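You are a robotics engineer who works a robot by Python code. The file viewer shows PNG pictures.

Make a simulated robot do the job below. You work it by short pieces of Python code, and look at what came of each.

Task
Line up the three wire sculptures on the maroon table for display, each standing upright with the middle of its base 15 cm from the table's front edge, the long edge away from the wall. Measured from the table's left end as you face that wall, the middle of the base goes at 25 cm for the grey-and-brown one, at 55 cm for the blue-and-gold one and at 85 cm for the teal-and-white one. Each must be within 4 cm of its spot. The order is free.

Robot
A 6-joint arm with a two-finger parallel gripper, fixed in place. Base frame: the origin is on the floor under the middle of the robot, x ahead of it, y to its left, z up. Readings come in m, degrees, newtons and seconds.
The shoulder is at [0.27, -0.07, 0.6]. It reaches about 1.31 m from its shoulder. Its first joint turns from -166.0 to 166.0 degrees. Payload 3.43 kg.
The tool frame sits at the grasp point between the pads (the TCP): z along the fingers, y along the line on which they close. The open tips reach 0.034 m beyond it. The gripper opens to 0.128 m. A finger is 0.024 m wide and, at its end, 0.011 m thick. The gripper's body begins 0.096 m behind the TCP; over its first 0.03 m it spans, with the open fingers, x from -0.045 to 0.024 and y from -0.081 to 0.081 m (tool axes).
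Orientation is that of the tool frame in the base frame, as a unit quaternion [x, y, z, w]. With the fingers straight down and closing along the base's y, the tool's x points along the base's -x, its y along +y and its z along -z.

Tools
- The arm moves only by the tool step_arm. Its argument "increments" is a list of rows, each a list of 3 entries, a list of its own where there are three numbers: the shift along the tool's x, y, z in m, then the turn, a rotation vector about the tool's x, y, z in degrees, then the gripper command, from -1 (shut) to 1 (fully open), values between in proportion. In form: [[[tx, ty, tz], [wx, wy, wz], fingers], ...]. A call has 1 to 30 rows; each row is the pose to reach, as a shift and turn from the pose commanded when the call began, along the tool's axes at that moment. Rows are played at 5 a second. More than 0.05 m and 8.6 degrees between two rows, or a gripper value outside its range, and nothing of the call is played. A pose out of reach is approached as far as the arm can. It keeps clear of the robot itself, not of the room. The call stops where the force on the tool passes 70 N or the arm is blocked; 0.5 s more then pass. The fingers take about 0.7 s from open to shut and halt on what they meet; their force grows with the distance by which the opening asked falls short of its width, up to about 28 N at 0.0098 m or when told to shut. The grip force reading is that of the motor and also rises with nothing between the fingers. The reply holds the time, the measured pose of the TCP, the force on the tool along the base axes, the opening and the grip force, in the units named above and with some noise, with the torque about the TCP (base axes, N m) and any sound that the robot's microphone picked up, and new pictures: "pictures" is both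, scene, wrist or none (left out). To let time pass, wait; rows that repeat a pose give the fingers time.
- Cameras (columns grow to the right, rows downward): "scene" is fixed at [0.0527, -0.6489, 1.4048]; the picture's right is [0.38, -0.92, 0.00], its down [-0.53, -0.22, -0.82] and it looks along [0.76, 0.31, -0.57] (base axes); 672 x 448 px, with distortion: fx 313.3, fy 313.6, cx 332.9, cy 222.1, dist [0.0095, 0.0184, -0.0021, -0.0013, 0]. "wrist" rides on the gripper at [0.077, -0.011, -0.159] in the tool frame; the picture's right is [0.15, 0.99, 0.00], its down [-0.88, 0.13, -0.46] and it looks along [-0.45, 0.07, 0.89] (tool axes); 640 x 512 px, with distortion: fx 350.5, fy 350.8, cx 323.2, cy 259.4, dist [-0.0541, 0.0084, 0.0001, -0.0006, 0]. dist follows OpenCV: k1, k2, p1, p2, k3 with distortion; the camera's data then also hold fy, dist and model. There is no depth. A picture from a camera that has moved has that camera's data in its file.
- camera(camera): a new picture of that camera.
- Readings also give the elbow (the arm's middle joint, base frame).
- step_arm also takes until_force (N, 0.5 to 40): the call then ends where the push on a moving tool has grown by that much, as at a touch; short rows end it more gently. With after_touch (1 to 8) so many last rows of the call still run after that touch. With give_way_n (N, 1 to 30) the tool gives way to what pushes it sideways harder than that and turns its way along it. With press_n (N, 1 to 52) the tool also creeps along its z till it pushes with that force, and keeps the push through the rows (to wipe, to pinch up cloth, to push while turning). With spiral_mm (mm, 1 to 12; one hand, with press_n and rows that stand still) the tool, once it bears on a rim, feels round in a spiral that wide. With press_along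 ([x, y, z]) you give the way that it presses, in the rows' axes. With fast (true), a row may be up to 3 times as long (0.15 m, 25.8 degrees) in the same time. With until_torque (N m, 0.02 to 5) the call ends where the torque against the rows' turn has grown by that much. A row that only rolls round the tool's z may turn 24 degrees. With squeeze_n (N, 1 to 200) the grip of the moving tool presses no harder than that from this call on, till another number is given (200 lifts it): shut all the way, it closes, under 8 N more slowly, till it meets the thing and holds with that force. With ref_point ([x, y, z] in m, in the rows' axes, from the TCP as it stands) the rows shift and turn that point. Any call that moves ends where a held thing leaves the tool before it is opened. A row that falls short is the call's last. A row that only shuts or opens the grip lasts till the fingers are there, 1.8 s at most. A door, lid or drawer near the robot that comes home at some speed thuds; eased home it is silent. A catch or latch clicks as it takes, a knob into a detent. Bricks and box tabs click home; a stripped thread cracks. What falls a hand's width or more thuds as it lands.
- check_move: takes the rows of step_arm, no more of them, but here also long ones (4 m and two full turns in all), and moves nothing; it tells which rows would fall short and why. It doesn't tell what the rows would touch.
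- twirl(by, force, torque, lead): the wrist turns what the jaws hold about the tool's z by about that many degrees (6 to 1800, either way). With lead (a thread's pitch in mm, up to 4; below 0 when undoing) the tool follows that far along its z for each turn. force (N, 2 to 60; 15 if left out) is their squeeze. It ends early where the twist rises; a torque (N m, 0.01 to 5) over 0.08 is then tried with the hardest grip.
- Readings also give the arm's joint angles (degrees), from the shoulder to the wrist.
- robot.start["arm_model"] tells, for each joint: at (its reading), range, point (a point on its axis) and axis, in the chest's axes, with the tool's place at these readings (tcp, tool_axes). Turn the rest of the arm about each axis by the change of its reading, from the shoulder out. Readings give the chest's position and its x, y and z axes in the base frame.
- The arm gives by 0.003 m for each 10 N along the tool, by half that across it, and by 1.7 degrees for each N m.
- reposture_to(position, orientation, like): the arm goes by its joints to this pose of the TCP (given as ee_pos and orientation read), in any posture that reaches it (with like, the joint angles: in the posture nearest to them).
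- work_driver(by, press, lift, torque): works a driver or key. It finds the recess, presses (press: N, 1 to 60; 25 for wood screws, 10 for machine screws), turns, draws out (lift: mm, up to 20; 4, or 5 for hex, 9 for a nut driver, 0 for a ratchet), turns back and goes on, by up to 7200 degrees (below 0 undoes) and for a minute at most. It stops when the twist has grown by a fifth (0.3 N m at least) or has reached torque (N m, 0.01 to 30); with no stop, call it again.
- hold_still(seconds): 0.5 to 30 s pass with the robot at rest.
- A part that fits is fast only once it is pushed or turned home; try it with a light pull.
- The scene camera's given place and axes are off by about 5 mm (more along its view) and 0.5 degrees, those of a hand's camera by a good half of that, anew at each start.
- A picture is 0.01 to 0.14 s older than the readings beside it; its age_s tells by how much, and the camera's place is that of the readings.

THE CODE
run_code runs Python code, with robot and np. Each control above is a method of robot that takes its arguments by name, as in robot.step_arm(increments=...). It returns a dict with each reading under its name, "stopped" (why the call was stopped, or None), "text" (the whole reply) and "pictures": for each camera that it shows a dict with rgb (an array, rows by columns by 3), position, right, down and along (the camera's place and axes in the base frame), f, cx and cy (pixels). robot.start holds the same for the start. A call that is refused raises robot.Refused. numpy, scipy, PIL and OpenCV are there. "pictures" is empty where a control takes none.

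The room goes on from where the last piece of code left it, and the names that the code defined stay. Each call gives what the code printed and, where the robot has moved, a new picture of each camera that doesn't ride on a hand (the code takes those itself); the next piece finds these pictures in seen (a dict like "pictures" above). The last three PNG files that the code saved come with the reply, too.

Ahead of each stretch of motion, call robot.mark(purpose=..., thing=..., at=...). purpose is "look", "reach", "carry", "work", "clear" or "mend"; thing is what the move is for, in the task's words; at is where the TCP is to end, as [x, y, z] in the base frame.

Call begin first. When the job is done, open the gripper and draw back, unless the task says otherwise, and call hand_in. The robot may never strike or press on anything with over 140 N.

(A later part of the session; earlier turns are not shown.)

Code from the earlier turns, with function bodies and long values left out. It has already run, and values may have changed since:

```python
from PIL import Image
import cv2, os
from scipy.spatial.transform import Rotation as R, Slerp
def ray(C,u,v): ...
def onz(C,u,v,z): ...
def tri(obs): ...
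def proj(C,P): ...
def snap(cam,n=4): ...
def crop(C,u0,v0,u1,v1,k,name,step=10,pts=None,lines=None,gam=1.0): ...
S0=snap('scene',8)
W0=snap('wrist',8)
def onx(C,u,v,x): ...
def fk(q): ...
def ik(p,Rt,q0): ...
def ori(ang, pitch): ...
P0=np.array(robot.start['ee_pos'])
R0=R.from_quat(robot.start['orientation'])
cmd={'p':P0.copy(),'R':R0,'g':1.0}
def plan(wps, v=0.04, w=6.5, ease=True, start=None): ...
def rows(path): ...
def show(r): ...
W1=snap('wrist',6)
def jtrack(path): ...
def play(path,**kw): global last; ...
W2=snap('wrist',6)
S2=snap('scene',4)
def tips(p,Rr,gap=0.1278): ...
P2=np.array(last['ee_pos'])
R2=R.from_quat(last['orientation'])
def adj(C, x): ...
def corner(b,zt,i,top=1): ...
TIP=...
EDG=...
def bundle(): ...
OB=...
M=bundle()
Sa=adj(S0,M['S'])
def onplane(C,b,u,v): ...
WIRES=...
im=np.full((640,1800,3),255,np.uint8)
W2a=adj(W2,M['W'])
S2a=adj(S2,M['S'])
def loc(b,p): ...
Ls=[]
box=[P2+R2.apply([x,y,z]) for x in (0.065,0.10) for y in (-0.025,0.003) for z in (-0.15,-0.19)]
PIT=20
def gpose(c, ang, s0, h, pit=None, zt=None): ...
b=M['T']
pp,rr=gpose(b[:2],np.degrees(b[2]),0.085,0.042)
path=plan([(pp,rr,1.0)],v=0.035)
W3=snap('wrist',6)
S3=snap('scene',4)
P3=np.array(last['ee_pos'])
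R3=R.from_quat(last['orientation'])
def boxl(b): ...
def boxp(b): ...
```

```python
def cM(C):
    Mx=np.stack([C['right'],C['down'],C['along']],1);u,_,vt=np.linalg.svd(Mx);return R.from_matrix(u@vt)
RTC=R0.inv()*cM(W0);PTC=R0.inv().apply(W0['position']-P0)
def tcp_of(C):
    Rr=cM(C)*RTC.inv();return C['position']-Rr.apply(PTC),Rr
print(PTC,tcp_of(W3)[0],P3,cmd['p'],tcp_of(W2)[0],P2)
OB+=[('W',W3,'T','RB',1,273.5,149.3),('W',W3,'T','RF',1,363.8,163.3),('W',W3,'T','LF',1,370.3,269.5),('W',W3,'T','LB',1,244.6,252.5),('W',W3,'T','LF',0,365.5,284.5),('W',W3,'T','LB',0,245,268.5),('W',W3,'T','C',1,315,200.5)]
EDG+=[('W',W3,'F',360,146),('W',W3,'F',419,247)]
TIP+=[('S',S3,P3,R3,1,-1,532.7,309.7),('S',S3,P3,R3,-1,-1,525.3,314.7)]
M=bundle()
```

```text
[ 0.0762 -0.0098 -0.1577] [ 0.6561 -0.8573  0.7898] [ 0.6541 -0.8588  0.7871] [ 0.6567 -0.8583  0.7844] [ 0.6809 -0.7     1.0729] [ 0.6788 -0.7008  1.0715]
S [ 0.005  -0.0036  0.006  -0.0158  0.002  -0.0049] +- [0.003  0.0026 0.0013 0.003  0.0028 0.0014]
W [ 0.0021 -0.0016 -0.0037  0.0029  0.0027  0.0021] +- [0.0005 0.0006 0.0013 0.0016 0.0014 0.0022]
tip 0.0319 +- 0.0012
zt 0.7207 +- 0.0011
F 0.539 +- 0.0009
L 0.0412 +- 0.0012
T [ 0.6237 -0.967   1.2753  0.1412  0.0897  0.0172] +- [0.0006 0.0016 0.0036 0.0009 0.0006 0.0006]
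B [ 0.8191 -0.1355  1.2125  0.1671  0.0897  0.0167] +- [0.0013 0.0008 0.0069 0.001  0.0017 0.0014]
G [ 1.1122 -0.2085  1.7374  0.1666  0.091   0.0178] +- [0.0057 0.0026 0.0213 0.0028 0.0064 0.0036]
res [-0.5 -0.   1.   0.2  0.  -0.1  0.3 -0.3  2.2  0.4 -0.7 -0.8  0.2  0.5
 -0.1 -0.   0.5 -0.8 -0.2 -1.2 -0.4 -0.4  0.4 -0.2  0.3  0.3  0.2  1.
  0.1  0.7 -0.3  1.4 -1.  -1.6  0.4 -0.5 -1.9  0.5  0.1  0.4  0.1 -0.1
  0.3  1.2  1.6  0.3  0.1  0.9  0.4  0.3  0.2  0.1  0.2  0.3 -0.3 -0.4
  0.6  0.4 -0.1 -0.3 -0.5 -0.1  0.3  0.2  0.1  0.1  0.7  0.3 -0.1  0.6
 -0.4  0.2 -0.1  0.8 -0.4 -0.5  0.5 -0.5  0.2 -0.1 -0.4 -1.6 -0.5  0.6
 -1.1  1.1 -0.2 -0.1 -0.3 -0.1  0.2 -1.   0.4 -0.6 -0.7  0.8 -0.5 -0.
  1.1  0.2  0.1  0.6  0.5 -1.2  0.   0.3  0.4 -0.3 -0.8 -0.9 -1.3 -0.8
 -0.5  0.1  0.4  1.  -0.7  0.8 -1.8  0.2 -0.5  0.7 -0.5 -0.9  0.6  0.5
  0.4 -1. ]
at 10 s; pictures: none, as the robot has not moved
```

```python
b=M['T'];pg,rg=gpose(b[:2]+np.array([0.001,0]),np.degrees(b[2]),-0.021,0.002)
robot.mark(purpose='reach',thing='teal-and-white sculpture',at=pg.tolist())
r=play(plan([(pg,rg,0.85)],v=0.02))
def lowtip(r): return tips(np.array(r['ee_pos']),R.from_quat(r['orientation']),r['finger_gap'])[[1,3],2]-M['zt']
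print('tips above table',lowtip(r))
W4=snap('wrist',3);print(tcp_of(W4)[0])
if np.linalg.norm(r['contact_force'])<4 and lowtip(r).max()<0.006:
    r=play([(cmd['p'],cmd['R'],-1.0)])
W5=snap('wrist',4);S5=snap('scene',3)
crop(adj(W5,M['W']),160,120,480,380,4,'a.png',pts=boxp(M['T']))
crop(adj(S5,M['S']),420,220,672,420,5,'b.png')
```

```text
{'stopped': None, 'time_s': 12.0, 'ee_pos': [0.6238, -0.961, 0.7491], 'contact_force': [-0.3, -0.8, 0.0], 'moment': [0.01, 0.01, 0.03], 'finger_gap': 0.12, 'gripper_force': 0.0, 'joint angles': [57.5, 32.8, 0.0, 89.0, -92.9, 45.8, -64.2]}
err [-0.0029 -0.0005  0.0035] [-0.25  0.08 -0.17]
tips above table [0.0056 0.0056]
[ 0.6258 -0.9614  0.7512]
{'stopped': None, 'time_s': 13.2, 'ee_pos': [0.6235, -0.9612, 0.7493], 'contact_force': [-0.4, -0.8, 2.1], 'moment': [0.25, -0.31, -0.07], 'finger_gap': 0.0899, 'gripper_force': 28.3, 'joint angles': [57.6, 32.8, 0.0, 89.1, -93.3, 45.8, -63.8]}
err [-0.0032 -0.0007  0.0037] [-0.39 -0.06  0.03]
at 13 s; pictures: scene, a.png, b.png
```

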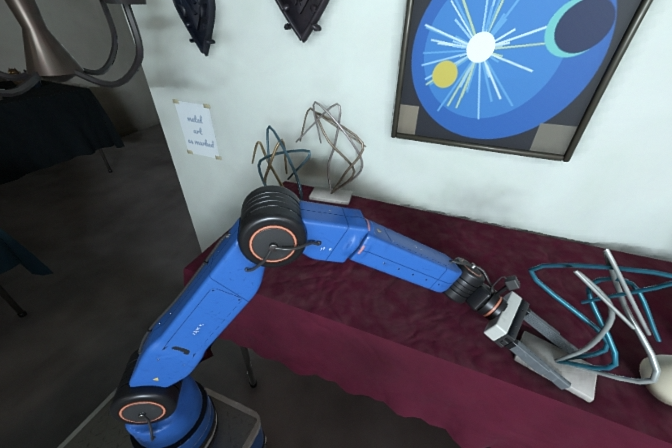

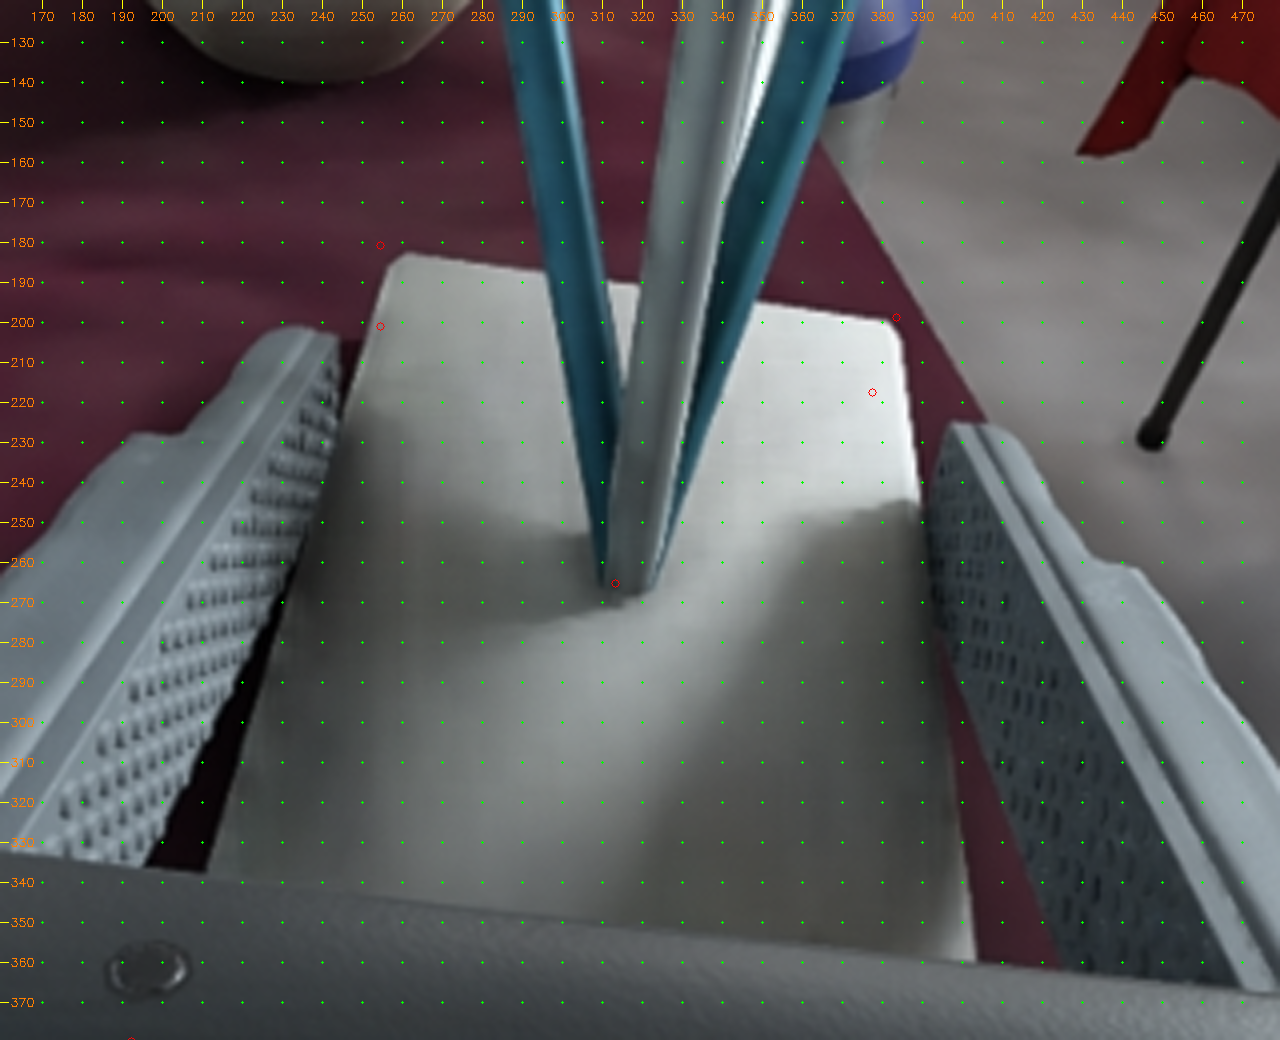

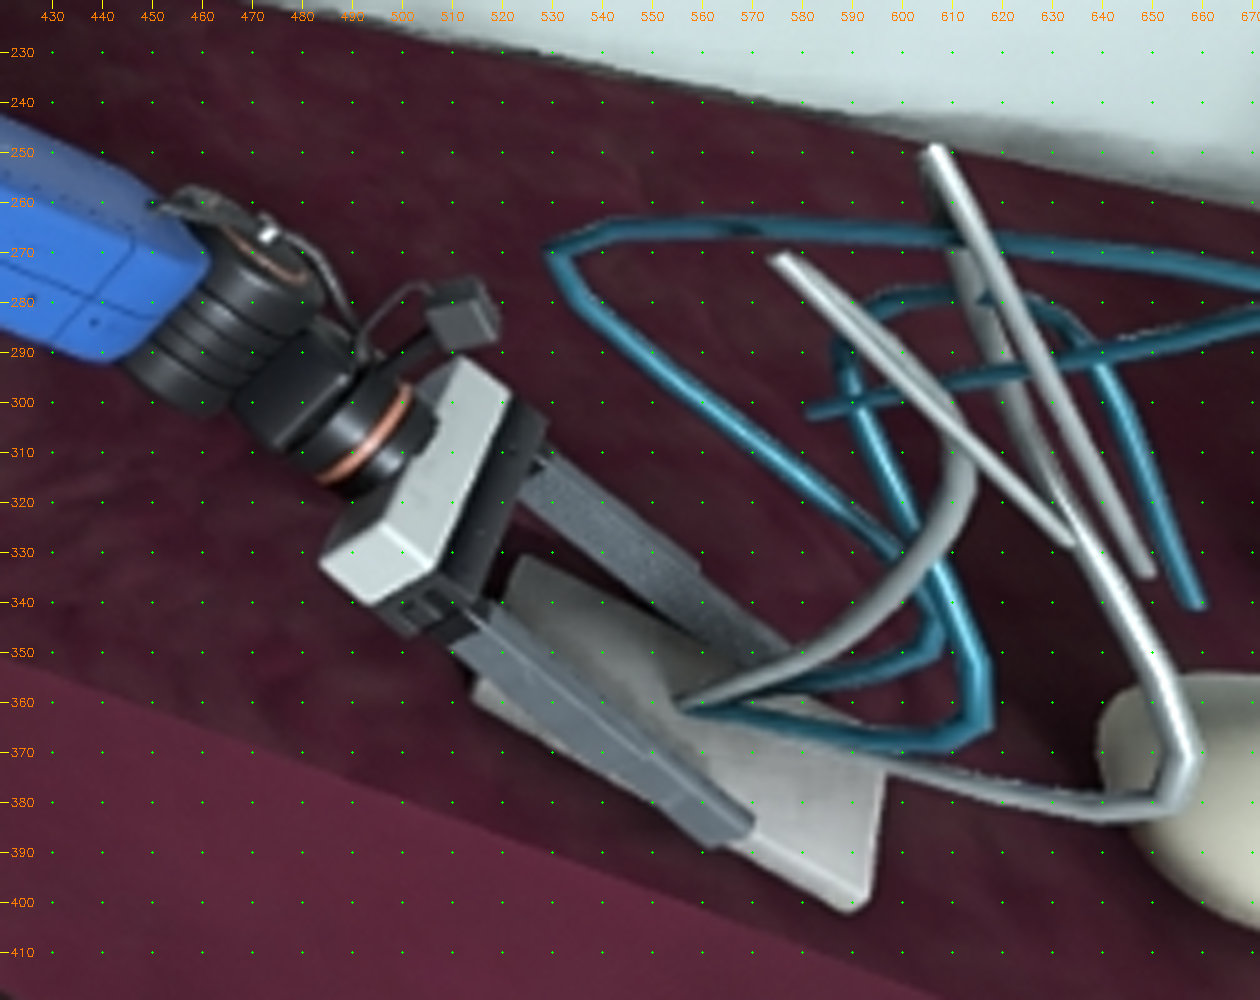

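```python
cmd['p']=cmd['p']+np.array([-0.003,-0.0006,0.0036]);cmd['R']=R.from_rotvec(np.radians([-0.2,0.02,-0.17]))*cmd['R']
def take(c,ang):
    global GR
    GR=dict(p=cmd['p'].copy(),R=cmd['R'],c=np.array([c[0],c[1],0.]),ang=ang)
def held(c,ang,h):
    Z=R.from_euler('z',ang-GR['ang'],degrees=True)
    return np.array([c[0],c[1],h])+Z.apply(GR['p']-GR['c']),Z*GR['R'],-1.0
take(M['T'][:2]+np.array([-0.001,0.001]),np.degrees(M['T'][2]))
XT=M['F']+0.15;TG={'G':(XT,M['L']-0.25),'B':(XT,M['L']-0.55),'T':(XT,M['L']-0.85)}
robot.mark(purpose='carry',thing='teal-and-white sculpture',at=held(TG['T'],90,0)[0].tolist())
c=GR['c'][:2]
r=play(plan([held(c+[0.001,0.003],GR['ang'],0.016),held(c+[0.008,0.022],GR['ang']+2,0.032)],v=0.012))
W6=snap('wrist',4);S6=snap('scene',3)
crop(W6,160,120,480,380,4,'a.png')
crop(S6,420,200,672,420,5,'b.png')
```

```text
{'stopped': None, 'time_s': 14.9, 'ee_pos': [0.6312, -0.9407, 0.7806], 'contact_force': [0.3, 0.0, -9.2], 'moment': [0.07, -0.04, 0.0], 'finger_gap': 0.0899, 'gripper_force': 27.8, 'joint angles': [56.6, 29.5, 0.0, 90.5, -91.9, 45.1, -66.7]}
err [-0.0003 -0.0016 -0.0006] [-0.07  0.29  0.03]
at 15 s; pictures: scene, a.png, b.png
```

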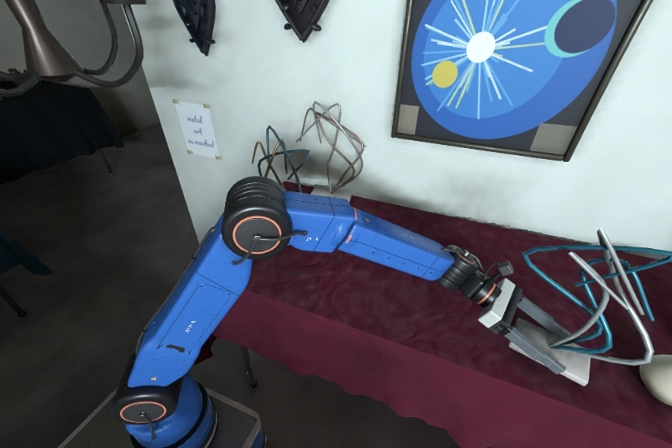

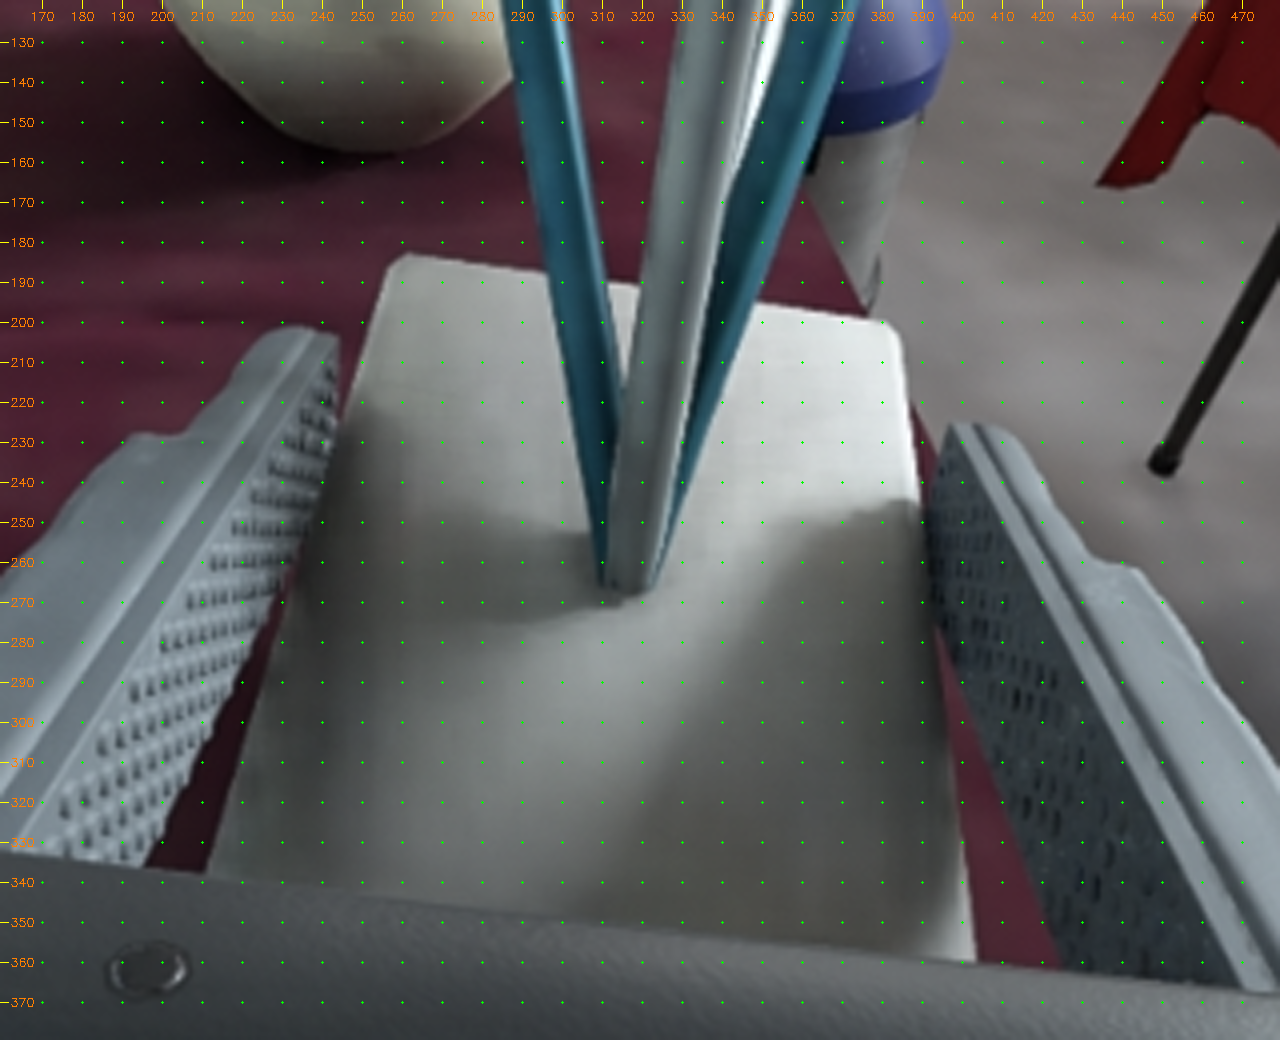

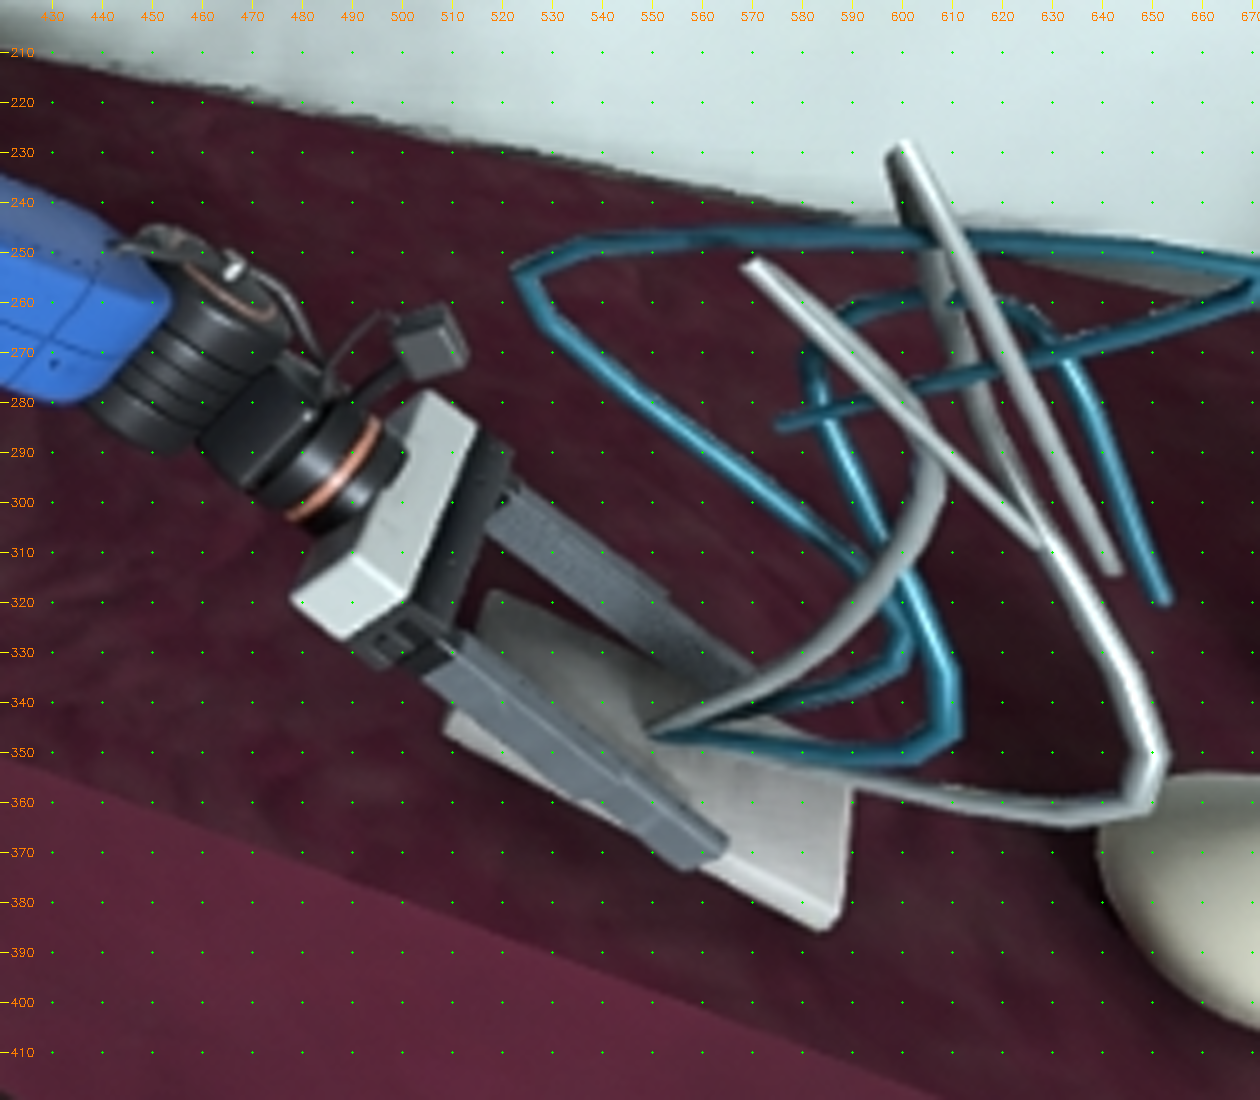

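```python
t=np.array(TG['T'])
path=plan([held(t+[-0.008,-0.02],88,0.03),held(t+[0,-0.001],90,0.012),held(t,90,0.0)],v=0.018,w=3)
print(jtrack(path)[[0,-1]].round(0))
r=play(path)
W7=snap('wrist',3);crop(W7,160,120,480,380,3,'a.png')
```

```text
[[  56.   29.    0.   91.  -92.   45.  -66.]
 [  50.   21.    0.  109. -109.   40.  -50.]]
{'stopped': None, 'time_s': 17.7, 'ee_pos': [0.6876, -0.8044, 0.7504], 'contact_force': [0.6, 0.8, -7.4], 'moment': [0.01, -0.11, 0.04], 'finger_gap': 0.0899, 'gripper_force': 28.1, 'joint angles': [50.0, 20.9, 0.0, 109.4, -109.5, 40.0, -49.6]}
err [-0.0009 -0.0006  0.0012] [-0.28  0.09  0.24]
at 18 s; pictures: scene, a.png
```

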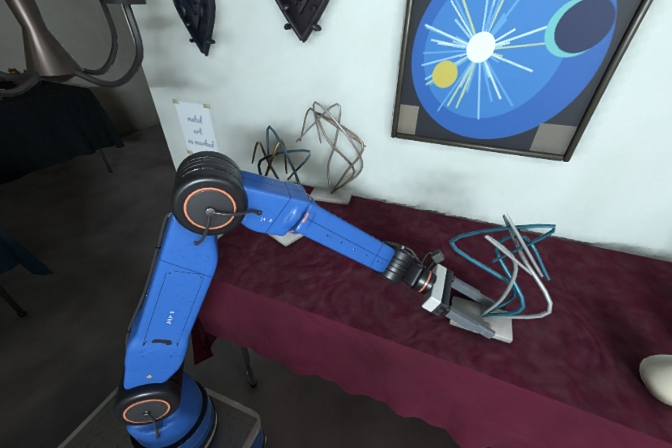

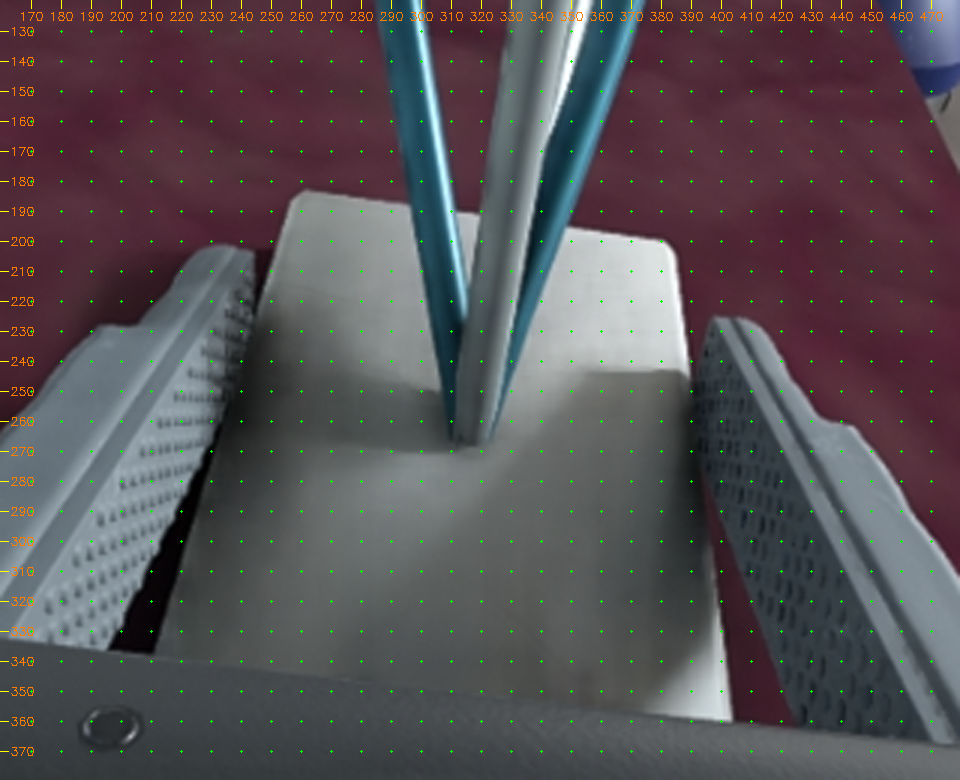

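```python
Sa=adj(S0,M['S'])
def densify(L,d=0.01):
    out=[]
    for a,b in zip(L[:-1],L[1:]): out+=list(np.linspace(a,b,max(2,int(np.linalg.norm(b-a)/d)+1)))
    return np.array(out)
SH={}
for k in 'TBG':
    pts=[densify(np.array([[s,0,h] for s,h in [onplane(Sa,M[k],*p) for p in w_]])) for w_ in WIRES[k]]
    SH[k]=np.vstack(pts)
def world(k,c,ang,h=0):
    a=np.radians(ang);e=np.array([np.cos(a),np.sin(a),0]);n=np.array([np.sin(a),-np.cos(a),0])
    return np.array([c[0],c[1],M['zt']+h])+SH[k][:,:1]*e+SH[k][:,1:2]*n+SH[k][:,2:]*np.array([0,0,1.])
def dseg(P,a,b):
    t=np.clip((P-a)@(b-a)/((b-a)@(b-a)+1e-12),0,1);return np.linalg.norm(P-a-t[:,None]*(b-a),axis=1).min()
BOX={'f1':([-.012,.045,-.096],[.012,.081,.034]),'f2':([-.012,-.081,-.096],[.012,-.045,.034]),'body':([-.045,-.081,-.145],[.024,.081,-.096]),'cam':([.03,-.026,-.195],[.098,.004,-.153]),'fl':([-.04,-.04,-.22],[.04,.04,-.14])}
def clear(p,r,q,P):
    L=r.inv().apply(P-p);d={k:np.linalg.norm(np.maximum(0,np.maximum(np.array(lo)-L,L-np.array(hi))),axis=1).min() for k,(lo,hi) in BOX.items()}
    J=fk(q)[2]
    d['fore']=dseg(P,J[4],J[5])-0.068;d['elb']=dseg(P,J[3],J[4])-0.09;d['up']=dseg(P,J[1],J[3])-0.09
    k=min(d,key=d.get);return k,round(float(d[k]),3)
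def report(path,obs):
    J=jtrack(path)
    for (p,r,g),q in zip(path,J): print(np.round(p,3),q.round(0)[[0,1,3,4,5,6]],{k:clear(p,r,q,P) for k,P in obs.items()})
obs={'T':world('T',TG['T'],90),'B':world('B',M['B'][:2],np.degrees(M['B'][2])),'G':world('G',M['G'][:2],np.degrees(M['G'][2]))}
b=M['B'];pb,rb=gpose(b[:2],np.degrees(b[2]),0.11,0.055)
st=dict(p=cmd['p']-[0,0,0.0015],R=cmd['R'],g=0.9)
wp=[((0.689,-0.70,0.785),ori(90,20),1.0),((0.64,-0.45,0.83),ori(90,28),1.0),((0.62,-0.2,0.84),ori(92,35),1.0),((0.68,-0.02,0.835),ori(88,35),1.0),((0.79,0.02,0.82),ori(78,27),1.0),(pb,rb,1.0)]
path=plan(wp,v=0.04,start=st);print(len(path));report(path,obs)
```

```text
28
[ 0.689 -0.791  0.753] [  49.   20.  110. -108.   41.  -50.] {'T': ('cam', 0.037), 'B': ('elb', 0.155), 'G': ('fore', 0.43)}
[ 0.689 -0.766  0.763] [  48.   18.  112. -107.   42.  -51.] {'T': ('f2', 0.047), 'B': ('elb', 0.155), 'G': ('fore', 0.419)}
[ 0.689 -0.729  0.776] [  45.   15.  115. -104.   43.  -52.] {'T': ('f2', 0.07), 'B': ('fore', 0.144), 'G': ('fore', 0.405)}
[ 0.689 -0.692  0.787] [  43.   12.  117. -101.   45.  -54.] {'T': ('f2', 0.103), 'B': ('fore', 0.131), 'G': ('fore', 0.393)}
[ 0.686 -0.655  0.796] [ 40.   9. 120. -97.  46. -56.] {'T': ('f2', 0.13), 'B': ('fore', 0.117), 'G': ('fore', 0.388)}
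[ 0.679 -0.618  0.804] [ 38.   6. 122. -93.  47. -59.] {'T': ('f2', 0.136), 'B': ('fore', 0.094), 'G': ('fore', 0.389)}
[ 0.669 -0.581  0.812] [ 35.   3. 124. -89.  48. -61.] {'T': ('f2', 0.147), 'B': ('fore', 0.076), 'G': ('fore', 0.393)}
[ 0.659 -0.543  0.819] [ 32.  -1. 126. -85.  50. -63.] {'T': ('f2', 0.167), 'B': ('fore', 0.065), 'G': ('fore', 0.396)}
[ 0.65  -0.505  0.825] [ 29.  -4. 128. -81.  53. -65.] {'T': ('f2', 0.193), 'B': ('fore', 0.062), 'G': ('fore', 0.4)}
[ 0.642 -0.468  0.829] [ 25.  -7. 130. -77.  55. -67.] {'T': ('f2', 0.222), 'B': ('fore', 0.066), 'G': ('fore', 0.401)}
[ 0.638 -0.429  0.831] [ 21.  -9. 131. -74.  59. -68.] {'T': ('f2', 0.254), 'B': ('body', 0.065), 'G': ('body', 0.401)}
[ 0.633 -0.391  0.834] [ 16. -11. 132. -70.  62. -68.] {'T': ('f2', 0.288), 'B': ('body', 0.061), 'G': ('body', 0.4)}
[ 0.629 -0.352  0.836] [ 11. -13. 133. -67.  66. -68.] {'T': ('f2', 0.324), 'B': ('body', 0.065), 'G': ('fore', 0.4)}
[ 0.625 -0.313  0.838] [  5. -14. 133. -64.  71. -67.] {'T': ('f2', 0.361), 'B': ('f2', 0.069), 'G': ('fore', 0.401)}
[ 0.623 -0.274  0.839] [ -1. -15. 133. -60.  75. -66.] {'T': ('f2', 0.398), 'B': ('f2', 0.073), 'G': ('body', 0.398)}
[ 0.621 -0.235  0.84 ] [ -7. -15. 133. -57.  79. -64.] {'T': ('f2', 0.435), 'B': ('f2', 0.078), 'G': ('body', 0.394)}
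[ 0.62  -0.197  0.84 ] [-13. -15. 132. -54.  83. -62.] {'T': ('f2', 0.473), 'B': ('f2', 0.08), 'G': ('body', 0.392)}
[ 0.624 -0.157  0.84 ] [-19. -13. 130. -51.  87. -58.] {'T': ('f2', 0.511), 'B': ('f2', 0.088), 'G': ('body', 0.387)}
[ 0.633 -0.114  0.839] [-24. -10. 128. -49.  91. -54.] {'T': ('f2', 0.552), 'B': ('f2', 0.095), 'G': ('body', 0.378)}
[ 0.647 -0.074  0.838] [-28.  -6. 125. -46.  94. -51.] {'T': ('f2', 0.591), 'B': ('f2', 0.1), 'G': ('body', 0.368)}
[ 0.665 -0.04   0.836] [-31.  -3. 122. -44.  96. -49.] {'T': ('f2', 0.624), 'B': ('f2', 0.09), 'G': ('f2', 0.357)}
[ 0.684 -0.017  0.835] [-32.   0. 119. -43.  98. -47.] {'T': ('f2', 0.647), 'B': ('f2', 0.084), 'G': ('f2', 0.343)}
[0.715 0.002 0.831] [-31.   6. 114. -43. 101. -45.] {'T': ('up', 0.656), 'B': ('f2', 0.073), 'G': ('f2', 0.318)}
[0.756 0.015 0.826] [-30.  11. 109. -44. 104. -44.] {'T': ('up', 0.656), 'B': ('f2', 0.071), 'G': ('f2', 0.286)}
[0.795 0.02  0.819] [-28.  17. 103. -45. 106. -43.] {'T': ('up', 0.655), 'B': ('f2', 0.077), 'G': ('f2', 0.255)}
[0.83  0.012 0.81 ] [-26.  22.  99. -46. 110. -43.] {'T': ('up', 0.651), 'B': ('f2', 0.079), 'G': ('body', 0.225)}
[0.855 0.001 0.803] [-24.  25.  96. -47. 111. -43.] {'T': ('up', 0.647), 'B': ('f2', 0.083), 'G': ('body', 0.201)}
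[ 0.867 -0.006  0.799] [-23.  26.  94. -48. 112. -43.] {'T': ('up', 0.644), 'B': ('f2', 0.088), 'G': ('body', 0.19)}
at 18 s; pictures: none, as the robot has not moved
```

```python
def release(dz,back=0.105,up=0.037):
    p=cmd['p']-[0,0,dz];Rr=cmd['R'];e=p+[0,back,up]
    return [(p,Rr,-1.0),(p,Rr,0.9)]+plan([(e,Rr,1.0)],v=0.03,start=dict(p=p,R=Rr,g=0.9))
pa=release(0.0015)
robot.mark(purpose='clear',thing='teal-and-white sculpture',at=pa[-1][0].tolist())
r=play(pa)
W8=snap('wrist',3)
assert r['stopped'] is None and r['finger_gap']>0.11
pb,rb=gpose(b[:2],np.degrees(b[2]),0.11,0.055,pit=22)
wp=[((0.625,-0.45,0.83),ori(92,28),1.0),((0.605,-0.2,0.84),ori(92,35),1.0),((0.67,-0.02,0.835),ori(88,35),1.0),((0.79,0.025,0.82),ori(78,28),1.0),(pb,rb,1.0)]
path=plan(wp,v=0.04);print(len(path))
robot.mark(purpose='reach',thing='blue-and-gold sculpture',at=pb.tolist())
r=play(path)
W9=snap('wrist',6);S9=snap('scene',4)
crop(adj(W9,M['W']),0,0,640,380,2,'a.png',step=20,pts=np.vstack([boxp(M['B']),boxp(M['G'])]))
crop(adj(W9,M['W']),210,100,430,300,5,'b.png',pts=boxp(M['B']))
crop(adj(S9,M['S']),160,60,600,380,3,'c.png',step=20,pts=[[*TG[k],M['zt']+.017] for k in 'GBT'])
```

```text
{'stopped': None, 'time_s': 20.5, 'ee_pos': [0.6897, -0.7006, 0.7857], 'contact_force': [-0.3, -0.6, 0.2], 'moment': [-0.01, -0.01, 0.01], 'finger_gap': 0.1265, 'gripper_force': 0.1, 'joint angles': [43.2, 12.6, 0.0, 117.1, -102.7, 44.8, -52.9]}
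err [ 0.0012 -0.0018  0.001 ] [-0.11  0.23  0.44]
25
{'stopped': None, 'time_s': 26.1, 'ee_pos': [0.8658, -0.0082, 0.7988], 'contact_force': [0.3, -0.8, -0.5], 'moment': [-0.01, -0.01, 0.0], 'finger_gap': 0.1265, 'gripper_force': 0.1, 'joint angles': [-22.5, 25.4, 0.0, 94.4, -46.7, 111.2, -43.3]}
err [-0.0014 -0.001  -0.0008] [-0.    0.46  0.08]
at 26 s; pictures: scene, a.png, b.png, c.png
```

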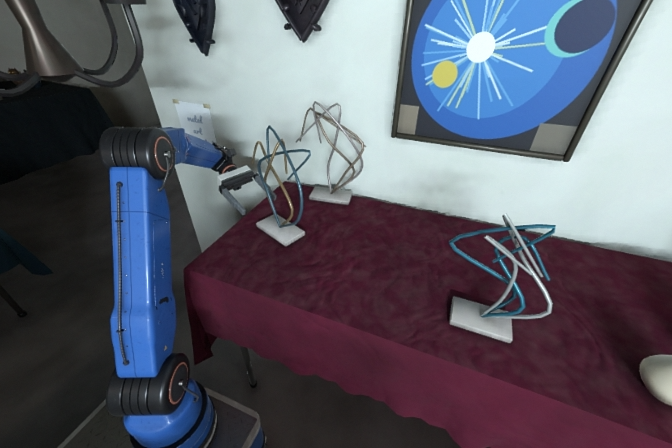

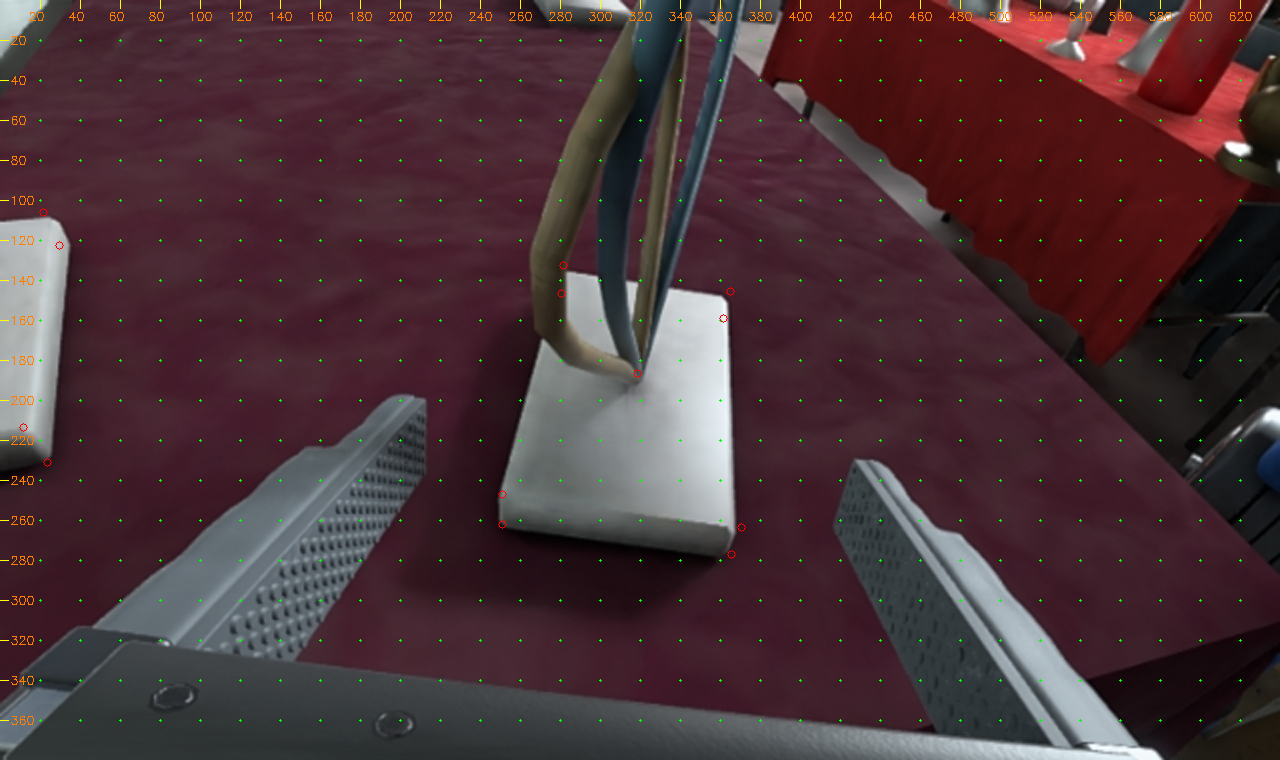

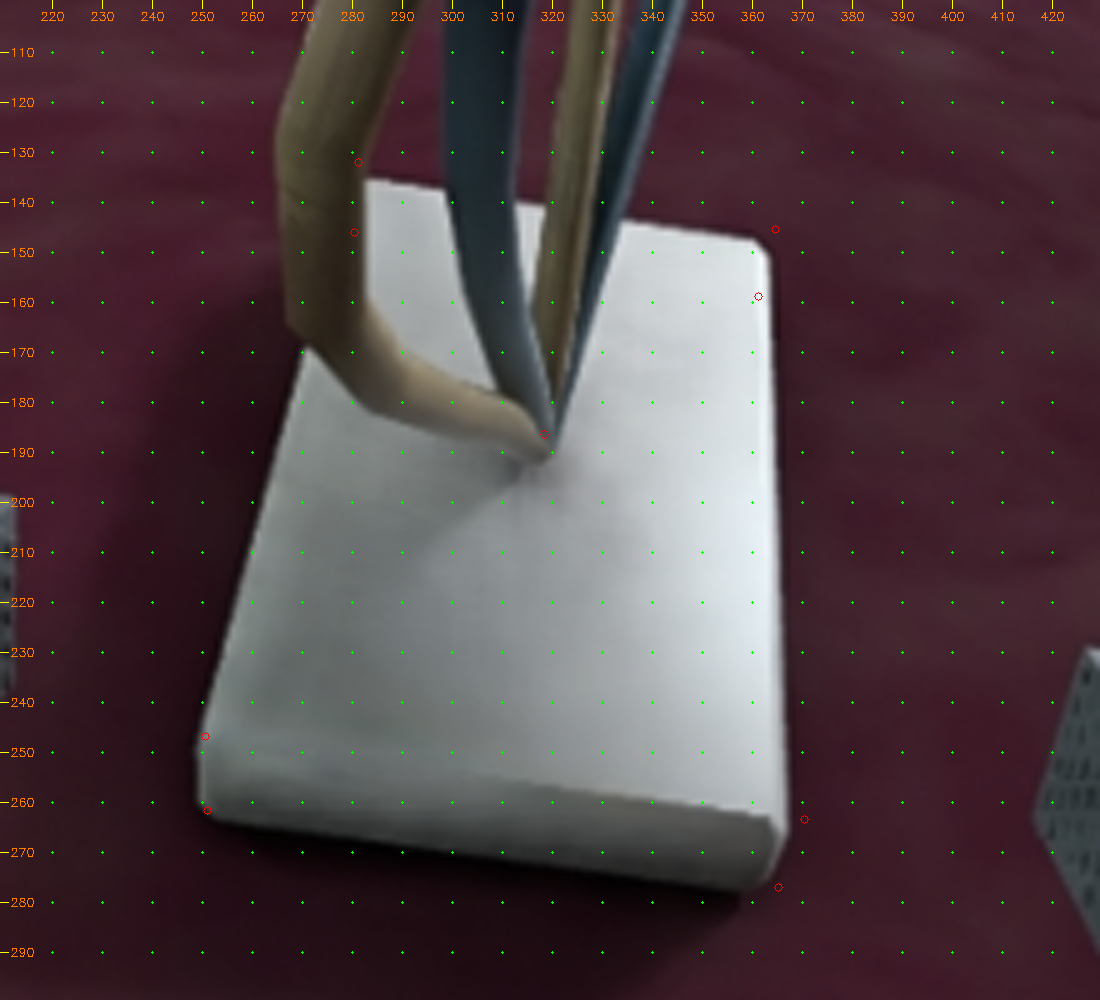

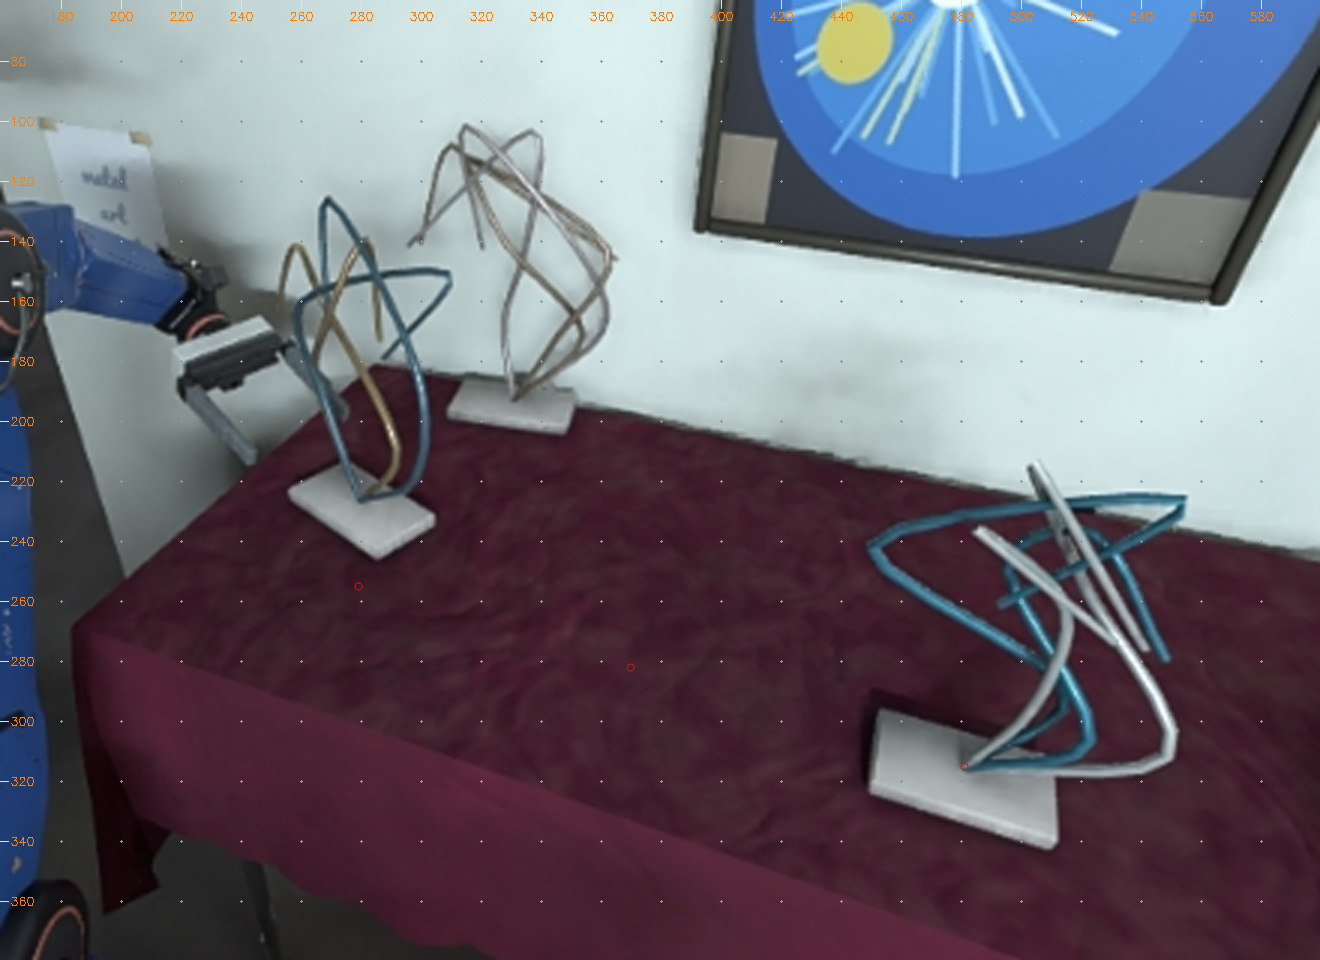

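```python
OB+=[('W',W9,'B','RF',1,363.3,147.5),('W',W9,'B','LF',1,367.5,265.5),('W',W9,'B','LF',0,363,279),('W',W9,'B','LB',1,248.7,248.5),('W',W9,'B','LB',0,249,263),('W',W9,'B','C',1,318,189)]
M=bundle();Sa=adj(S0,M['S']);W9a=adj(W9,M['W'])
def match(Cw,uv,Cs,curve,t0=0.05,t1=0.5):
    o,d=ray(Cw,*uv);P=o+np.linspace(t0,t1,900)[:,None]*d;q=proj(Cs,P);cv=densify(np.array(curve,float),0.3)
    D=np.linalg.norm(q[:,None]-cv[None],axis=2).min(1);i=D.argmin();return P[i],D[i],q[i]
ex=[]
for curve,uvs in [([(280,226),(270,200),(265,188),(264,180),(268,167),(275,149)],[(300,182),(285,176),(275,162),(273,130),(290,70),(315,20)]),([(280,226),(266,188),(258,165),(262,158)],[(311,170),(306,140),(306,100),(315,55),(330,10)])]:
    L=[np.array([0,0,.017])]
    for uv in uvs:
        p,e,q=match(W9a,uv,Sa,curve);print(uv,loc(M['B'],p),round(e,1),q.round(0));L.append(loc(M['B'],p))
    ex.append(densify(np.array(L)))
# the hanging gold end, wherever it lies along its ray within 3.5 cm of the plane
o,d=ray(Sa,252,163);L=np.array([loc(M['B'],o+d*t) for t in np.linspace(.9,1.3,81)]);L=L[abs(L[:,1])<0.035];print(L[[0,len(L)//2,-1]])
SH['B']=np.vstack([SH['B']]+ex);SH['X']=L
b=M['B'];pg,rg=gpose(b[:2],np.degrees(b[2]),-0.02,0.004)
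path=plan([(pg,rg,0.85)],v=0.022)
report(path,{k:world(k,b[:2],np.degrees(b[2])) for k in 'BX'})
```

```text
S [ 0.0041 -0.0036  0.0053 -0.0167  0.0033 -0.0047] +- [0.0029 0.0025 0.0011 0.0029 0.0027 0.0014]
W [ 0.0021 -0.0018 -0.0033  0.0032  0.0031  0.0018] +- [0.0004 0.0006 0.001  0.0013 0.0013 0.0022]
tip 0.0326 +- 0.0009
zt 0.7193 +- 0.0007
F 0.5386 +- 0.0008
L 0.0413 +- 0.0012
T [ 0.6232 -0.9685  1.2755  0.1416  0.0901  0.0176] +- [0.0004 0.001  0.0036 0.0008 0.0005 0.0006]
B [ 0.82   -0.1357  1.2074  0.1673  0.0897  0.016 ] +- [0.0005 0.0008 0.0039 0.0008 0.0005 0.0006]
G [ 1.1126 -0.2093  1.7369  0.1668  0.0911  0.0177] +- [0.0055 0.0025 0.0213 0.0028 0.0064 0.0036]
res [-0.4  0.   1.   0.4  0.1 -0.   0.3 -0.1  2.2  0.3 -0.7 -0.8  0.3  0.3
 -0.1 -0.   0.4 -1.  -0.3 -1.3 -0.3 -0.5  0.4 -0.4  0.5  0.3  0.2  0.9
  0.1  0.9 -0.2  1.4 -0.9 -1.7  0.4  0.  -1.8  0.8  0.3  0.6  0.5 -0.2
  0.4  0.7  1.4  0.9  0.   1.2  0.5  0.3  0.2  0.1  0.2  0.3 -0.3 -0.3
  0.6  0.4 -0.1 -0.3 -0.5 -0.1  0.2  0.5  0.   0.4  0.6  0.2 -0.1  0.5
 -0.6  0.5 -0.   1.1 -0.5 -0.4  0.6 -0.2  0.7  0.3  0.1 -0.5  0.2  0.6
  0.2 -0.2 -1.4 -0.7  0.5 -0.5  0.2 -0.2 -0.5 -1.6 -0.6  0.5 -1.2  1.
 -0.3 -0.2 -0.3 -0.2  0.2 -1.   0.4 -0.6 -0.9  0.5 -0.7 -0.4  1.4  0.5
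  0.3  0.6  0.5 -1.   0.   0.2  0.3 -0.4 -0.6 -0.8 -1.6 -0.8 -0.5 -0.3
  0.   0.8 -0.7  0.7 -1.9  0.4 -0.5  0.7 -0.6 -0.8  0.6  0.6  0.4 -0.7]
(300, 182) [0.0404 0.0146 0.0504] 0.1 [275. 213.]
(285, 176) [0.0691 0.0237 0.0746] 0.0 [271. 204.]
(275, 162) [0.089  0.0281 0.0975] 0.0 [268. 196.]
(273, 130) [0.1035 0.0281 0.1249] 0.1 [265. 188.]
(290, 70) [0.0949 0.023  0.1501] 0.1 [264. 183.]
(315, 20) [0.0825 0.0151 0.1679] 0.0 [264. 180.]
(311, 170) [0.0259 0.0077 0.0524] 0.1 [276. 215.]
(306, 140) [0.0547 0.0135 0.094 ] 0.0 [271. 202.]
(306, 100) [0.0727 0.0155 0.1278] 0.1 [267. 191.]
(315, 55) [0.0781 0.0134 0.1524] 0.1 [265. 185.]
(330, 10) [0.0779 0.0093 0.1715] 0.0 [263. 180.]
[[ 0.0628 -0.033   0.255 ]
 [ 0.1174  0.0001  0.2262]
 [ 0.1719  0.0333  0.1974]]
[ 0.865 -0.013  0.797] [-22.  26.  95. -47. 111. -43.] {'B': ('f2', 0.025), 'X': ('cam', 0.071)}
[ 0.861 -0.025  0.792] [-21.  25.  96. -47. 110. -42.] {'B': ('f2', 0.023), 'X': ('cam', 0.057)}
[ 0.854 -0.042  0.784] [-20.  24.  99. -48. 108. -42.] {'B': ('f2', 0.022), 'X': ('cam', 0.038)}
[ 0.848 -0.059  0.777] [-19.  24. 101. -48. 107. -41.] {'B': ('f2', 0.022), 'X': ('cam', 0.02)}
[ 0.842 -0.076  0.769] [-18.  23. 103. -49. 105. -41.] {'B': ('f2', 0.023), 'X': ('cam', 0.008)}
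[ 0.836 -0.093  0.762] [-17.  23. 105. -50. 104. -40.] {'B': ('f2', 0.023), 'X': ('cam', 0.008)}
[ 0.829 -0.11   0.754] [-16.  22. 106. -51. 102. -40.] {'B': ('body', 0.021), 'X': ('cam', 0.009)}
[ 0.825 -0.122  0.749] [-15.  22. 108. -51. 101. -40.] {'B': ('body', 0.014), 'X': ('cam', 0.013)}
[ 0.823 -0.128  0.746] [-14.  22. 108. -51. 101. -39.] {'B': ('body', 0.011), 'X': ('cam', 0.017)}
at 26 s; pictures: none, as the robot has not moved
```

```python
an=np.degrees(b[2]);c=b[:2]+[0.0008,0]
pm,rm=gpose(c,an,0.06,0.014,pit=19);pg,rg=gpose(c,an,-0.009,0.0035,pit=18)
path=plan([(pm,rm,1.0),(pg,rg,0.85)],v=0.022)
report(path,{k:world(k,b[:2],an) for k in 'BX'})
print(robot.check_move(increments=rows(path))['text'],(pg+rg.apply([-.045,0,-.096]))[2]-M['zt'])
```

```text
[ 0.866 -0.011  0.794] [-22.  26.  95. -47. 111. -43.] {'B': ('f2', 0.028), 'X': ('cam', 0.072)}
[ 0.863 -0.02   0.782] [-22.  26.  96. -47. 110. -42.] {'B': ('f2', 0.031), 'X': ('cam', 0.061)}
[ 0.859 -0.033  0.768] [-21.  26.  98. -48. 108. -40.] {'B': ('f2', 0.034), 'X': ('cam', 0.048)}
[ 0.854 -0.047  0.758] [-20.  26. 100. -48. 107. -40.] {'B': ('f2', 0.035), 'X': ('cam', 0.039)}
[ 0.849 -0.063  0.753] [-19.  26. 102. -49. 106. -39.] {'B': ('f2', 0.035), 'X': ('cam', 0.03)}
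[ 0.843 -0.079  0.749] [-18.  25. 104. -50. 105. -39.] {'B': ('f2', 0.034), 'X': ('cam', 0.027)}
[ 0.836 -0.097  0.746] [-17.  24. 106. -51. 104. -39.] {'B': ('f2', 0.032), 'X': ('cam', 0.024)}
[ 0.83  -0.11   0.745] [-16.  24. 107. -52. 103. -39.] {'B': ('body', 0.029), 'X': ('cam', 0.021)}
[ 0.828 -0.117  0.745] [-15.  23. 108. -52. 103. -39.] {'B': ('body', 0.025), 'X': ('cam', 0.02)}
every row is in reach 0.012287344231002972
at 26 s; pictures: scene
```

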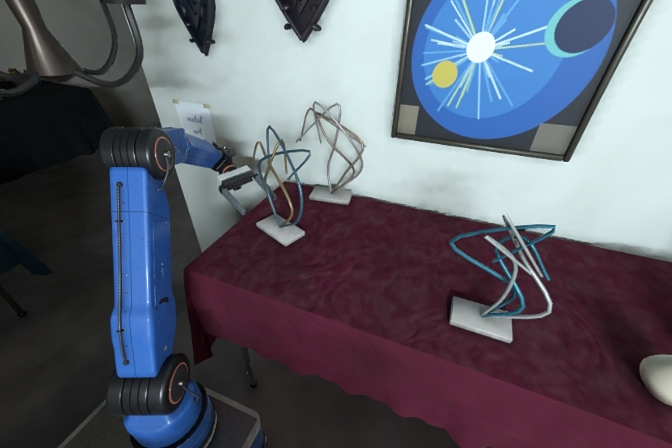

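```python
robot.mark(purpose='reach',thing='blue-and-gold sculpture',at=pg.tolist())
r=play(path)
print('tips above table',lowtip(r))
if r['stopped'] is None and np.linalg.norm(r['contact_force'])<4 and lowtip(r).max()<0.006:
    r=play([(cmd['p'],cmd['R'],-1.0)])
W10=snap('wrist',4);S10=snap('scene',4)
crop(adj(W10,M['W']),100,0,540,380,3,'a.png',step=20,pts=boxp(M['B']))
crop(adj(S10,M['S']),200,110,340,260,7,'b.png')
```

```text
{'stopped': None, 'time_s': 28.6, 'ee_pos': [0.8261, -0.1183, 0.7444], 'contact_force': [-0.2, -0.2, -0.5], 'moment': [-0.01, 0.0, -0.05], 'finger_gap': 0.1179, 'gripper_force': 0.1, 'joint angles': [-15.3, 23.0, 0.0, 107.8, -52.1, 102.9, -38.8]}
err [-0.0017 -0.001  -0.0004] [-0.1   0.06 -0.05]
tips above table [0.0032 0.0032]
{'stopped': None, 'time_s': 29.8, 'ee_pos': [0.8257, -0.1179, 0.7445], 'contact_force': [0.0, 0.9, 0.5], 'moment': [-0.2, -0.14, 0.15], 'finger_gap': 0.09, 'gripper_force': 28.1, 'joint angles': [-15.3, 23.0, 0.0, 107.9, -52.1, 102.9, -38.6]}
err [-0.0021 -0.0006 -0.0003] [-0.21  0.06  0.06]
at 30 s; pictures: scene, a.png, b.png
```

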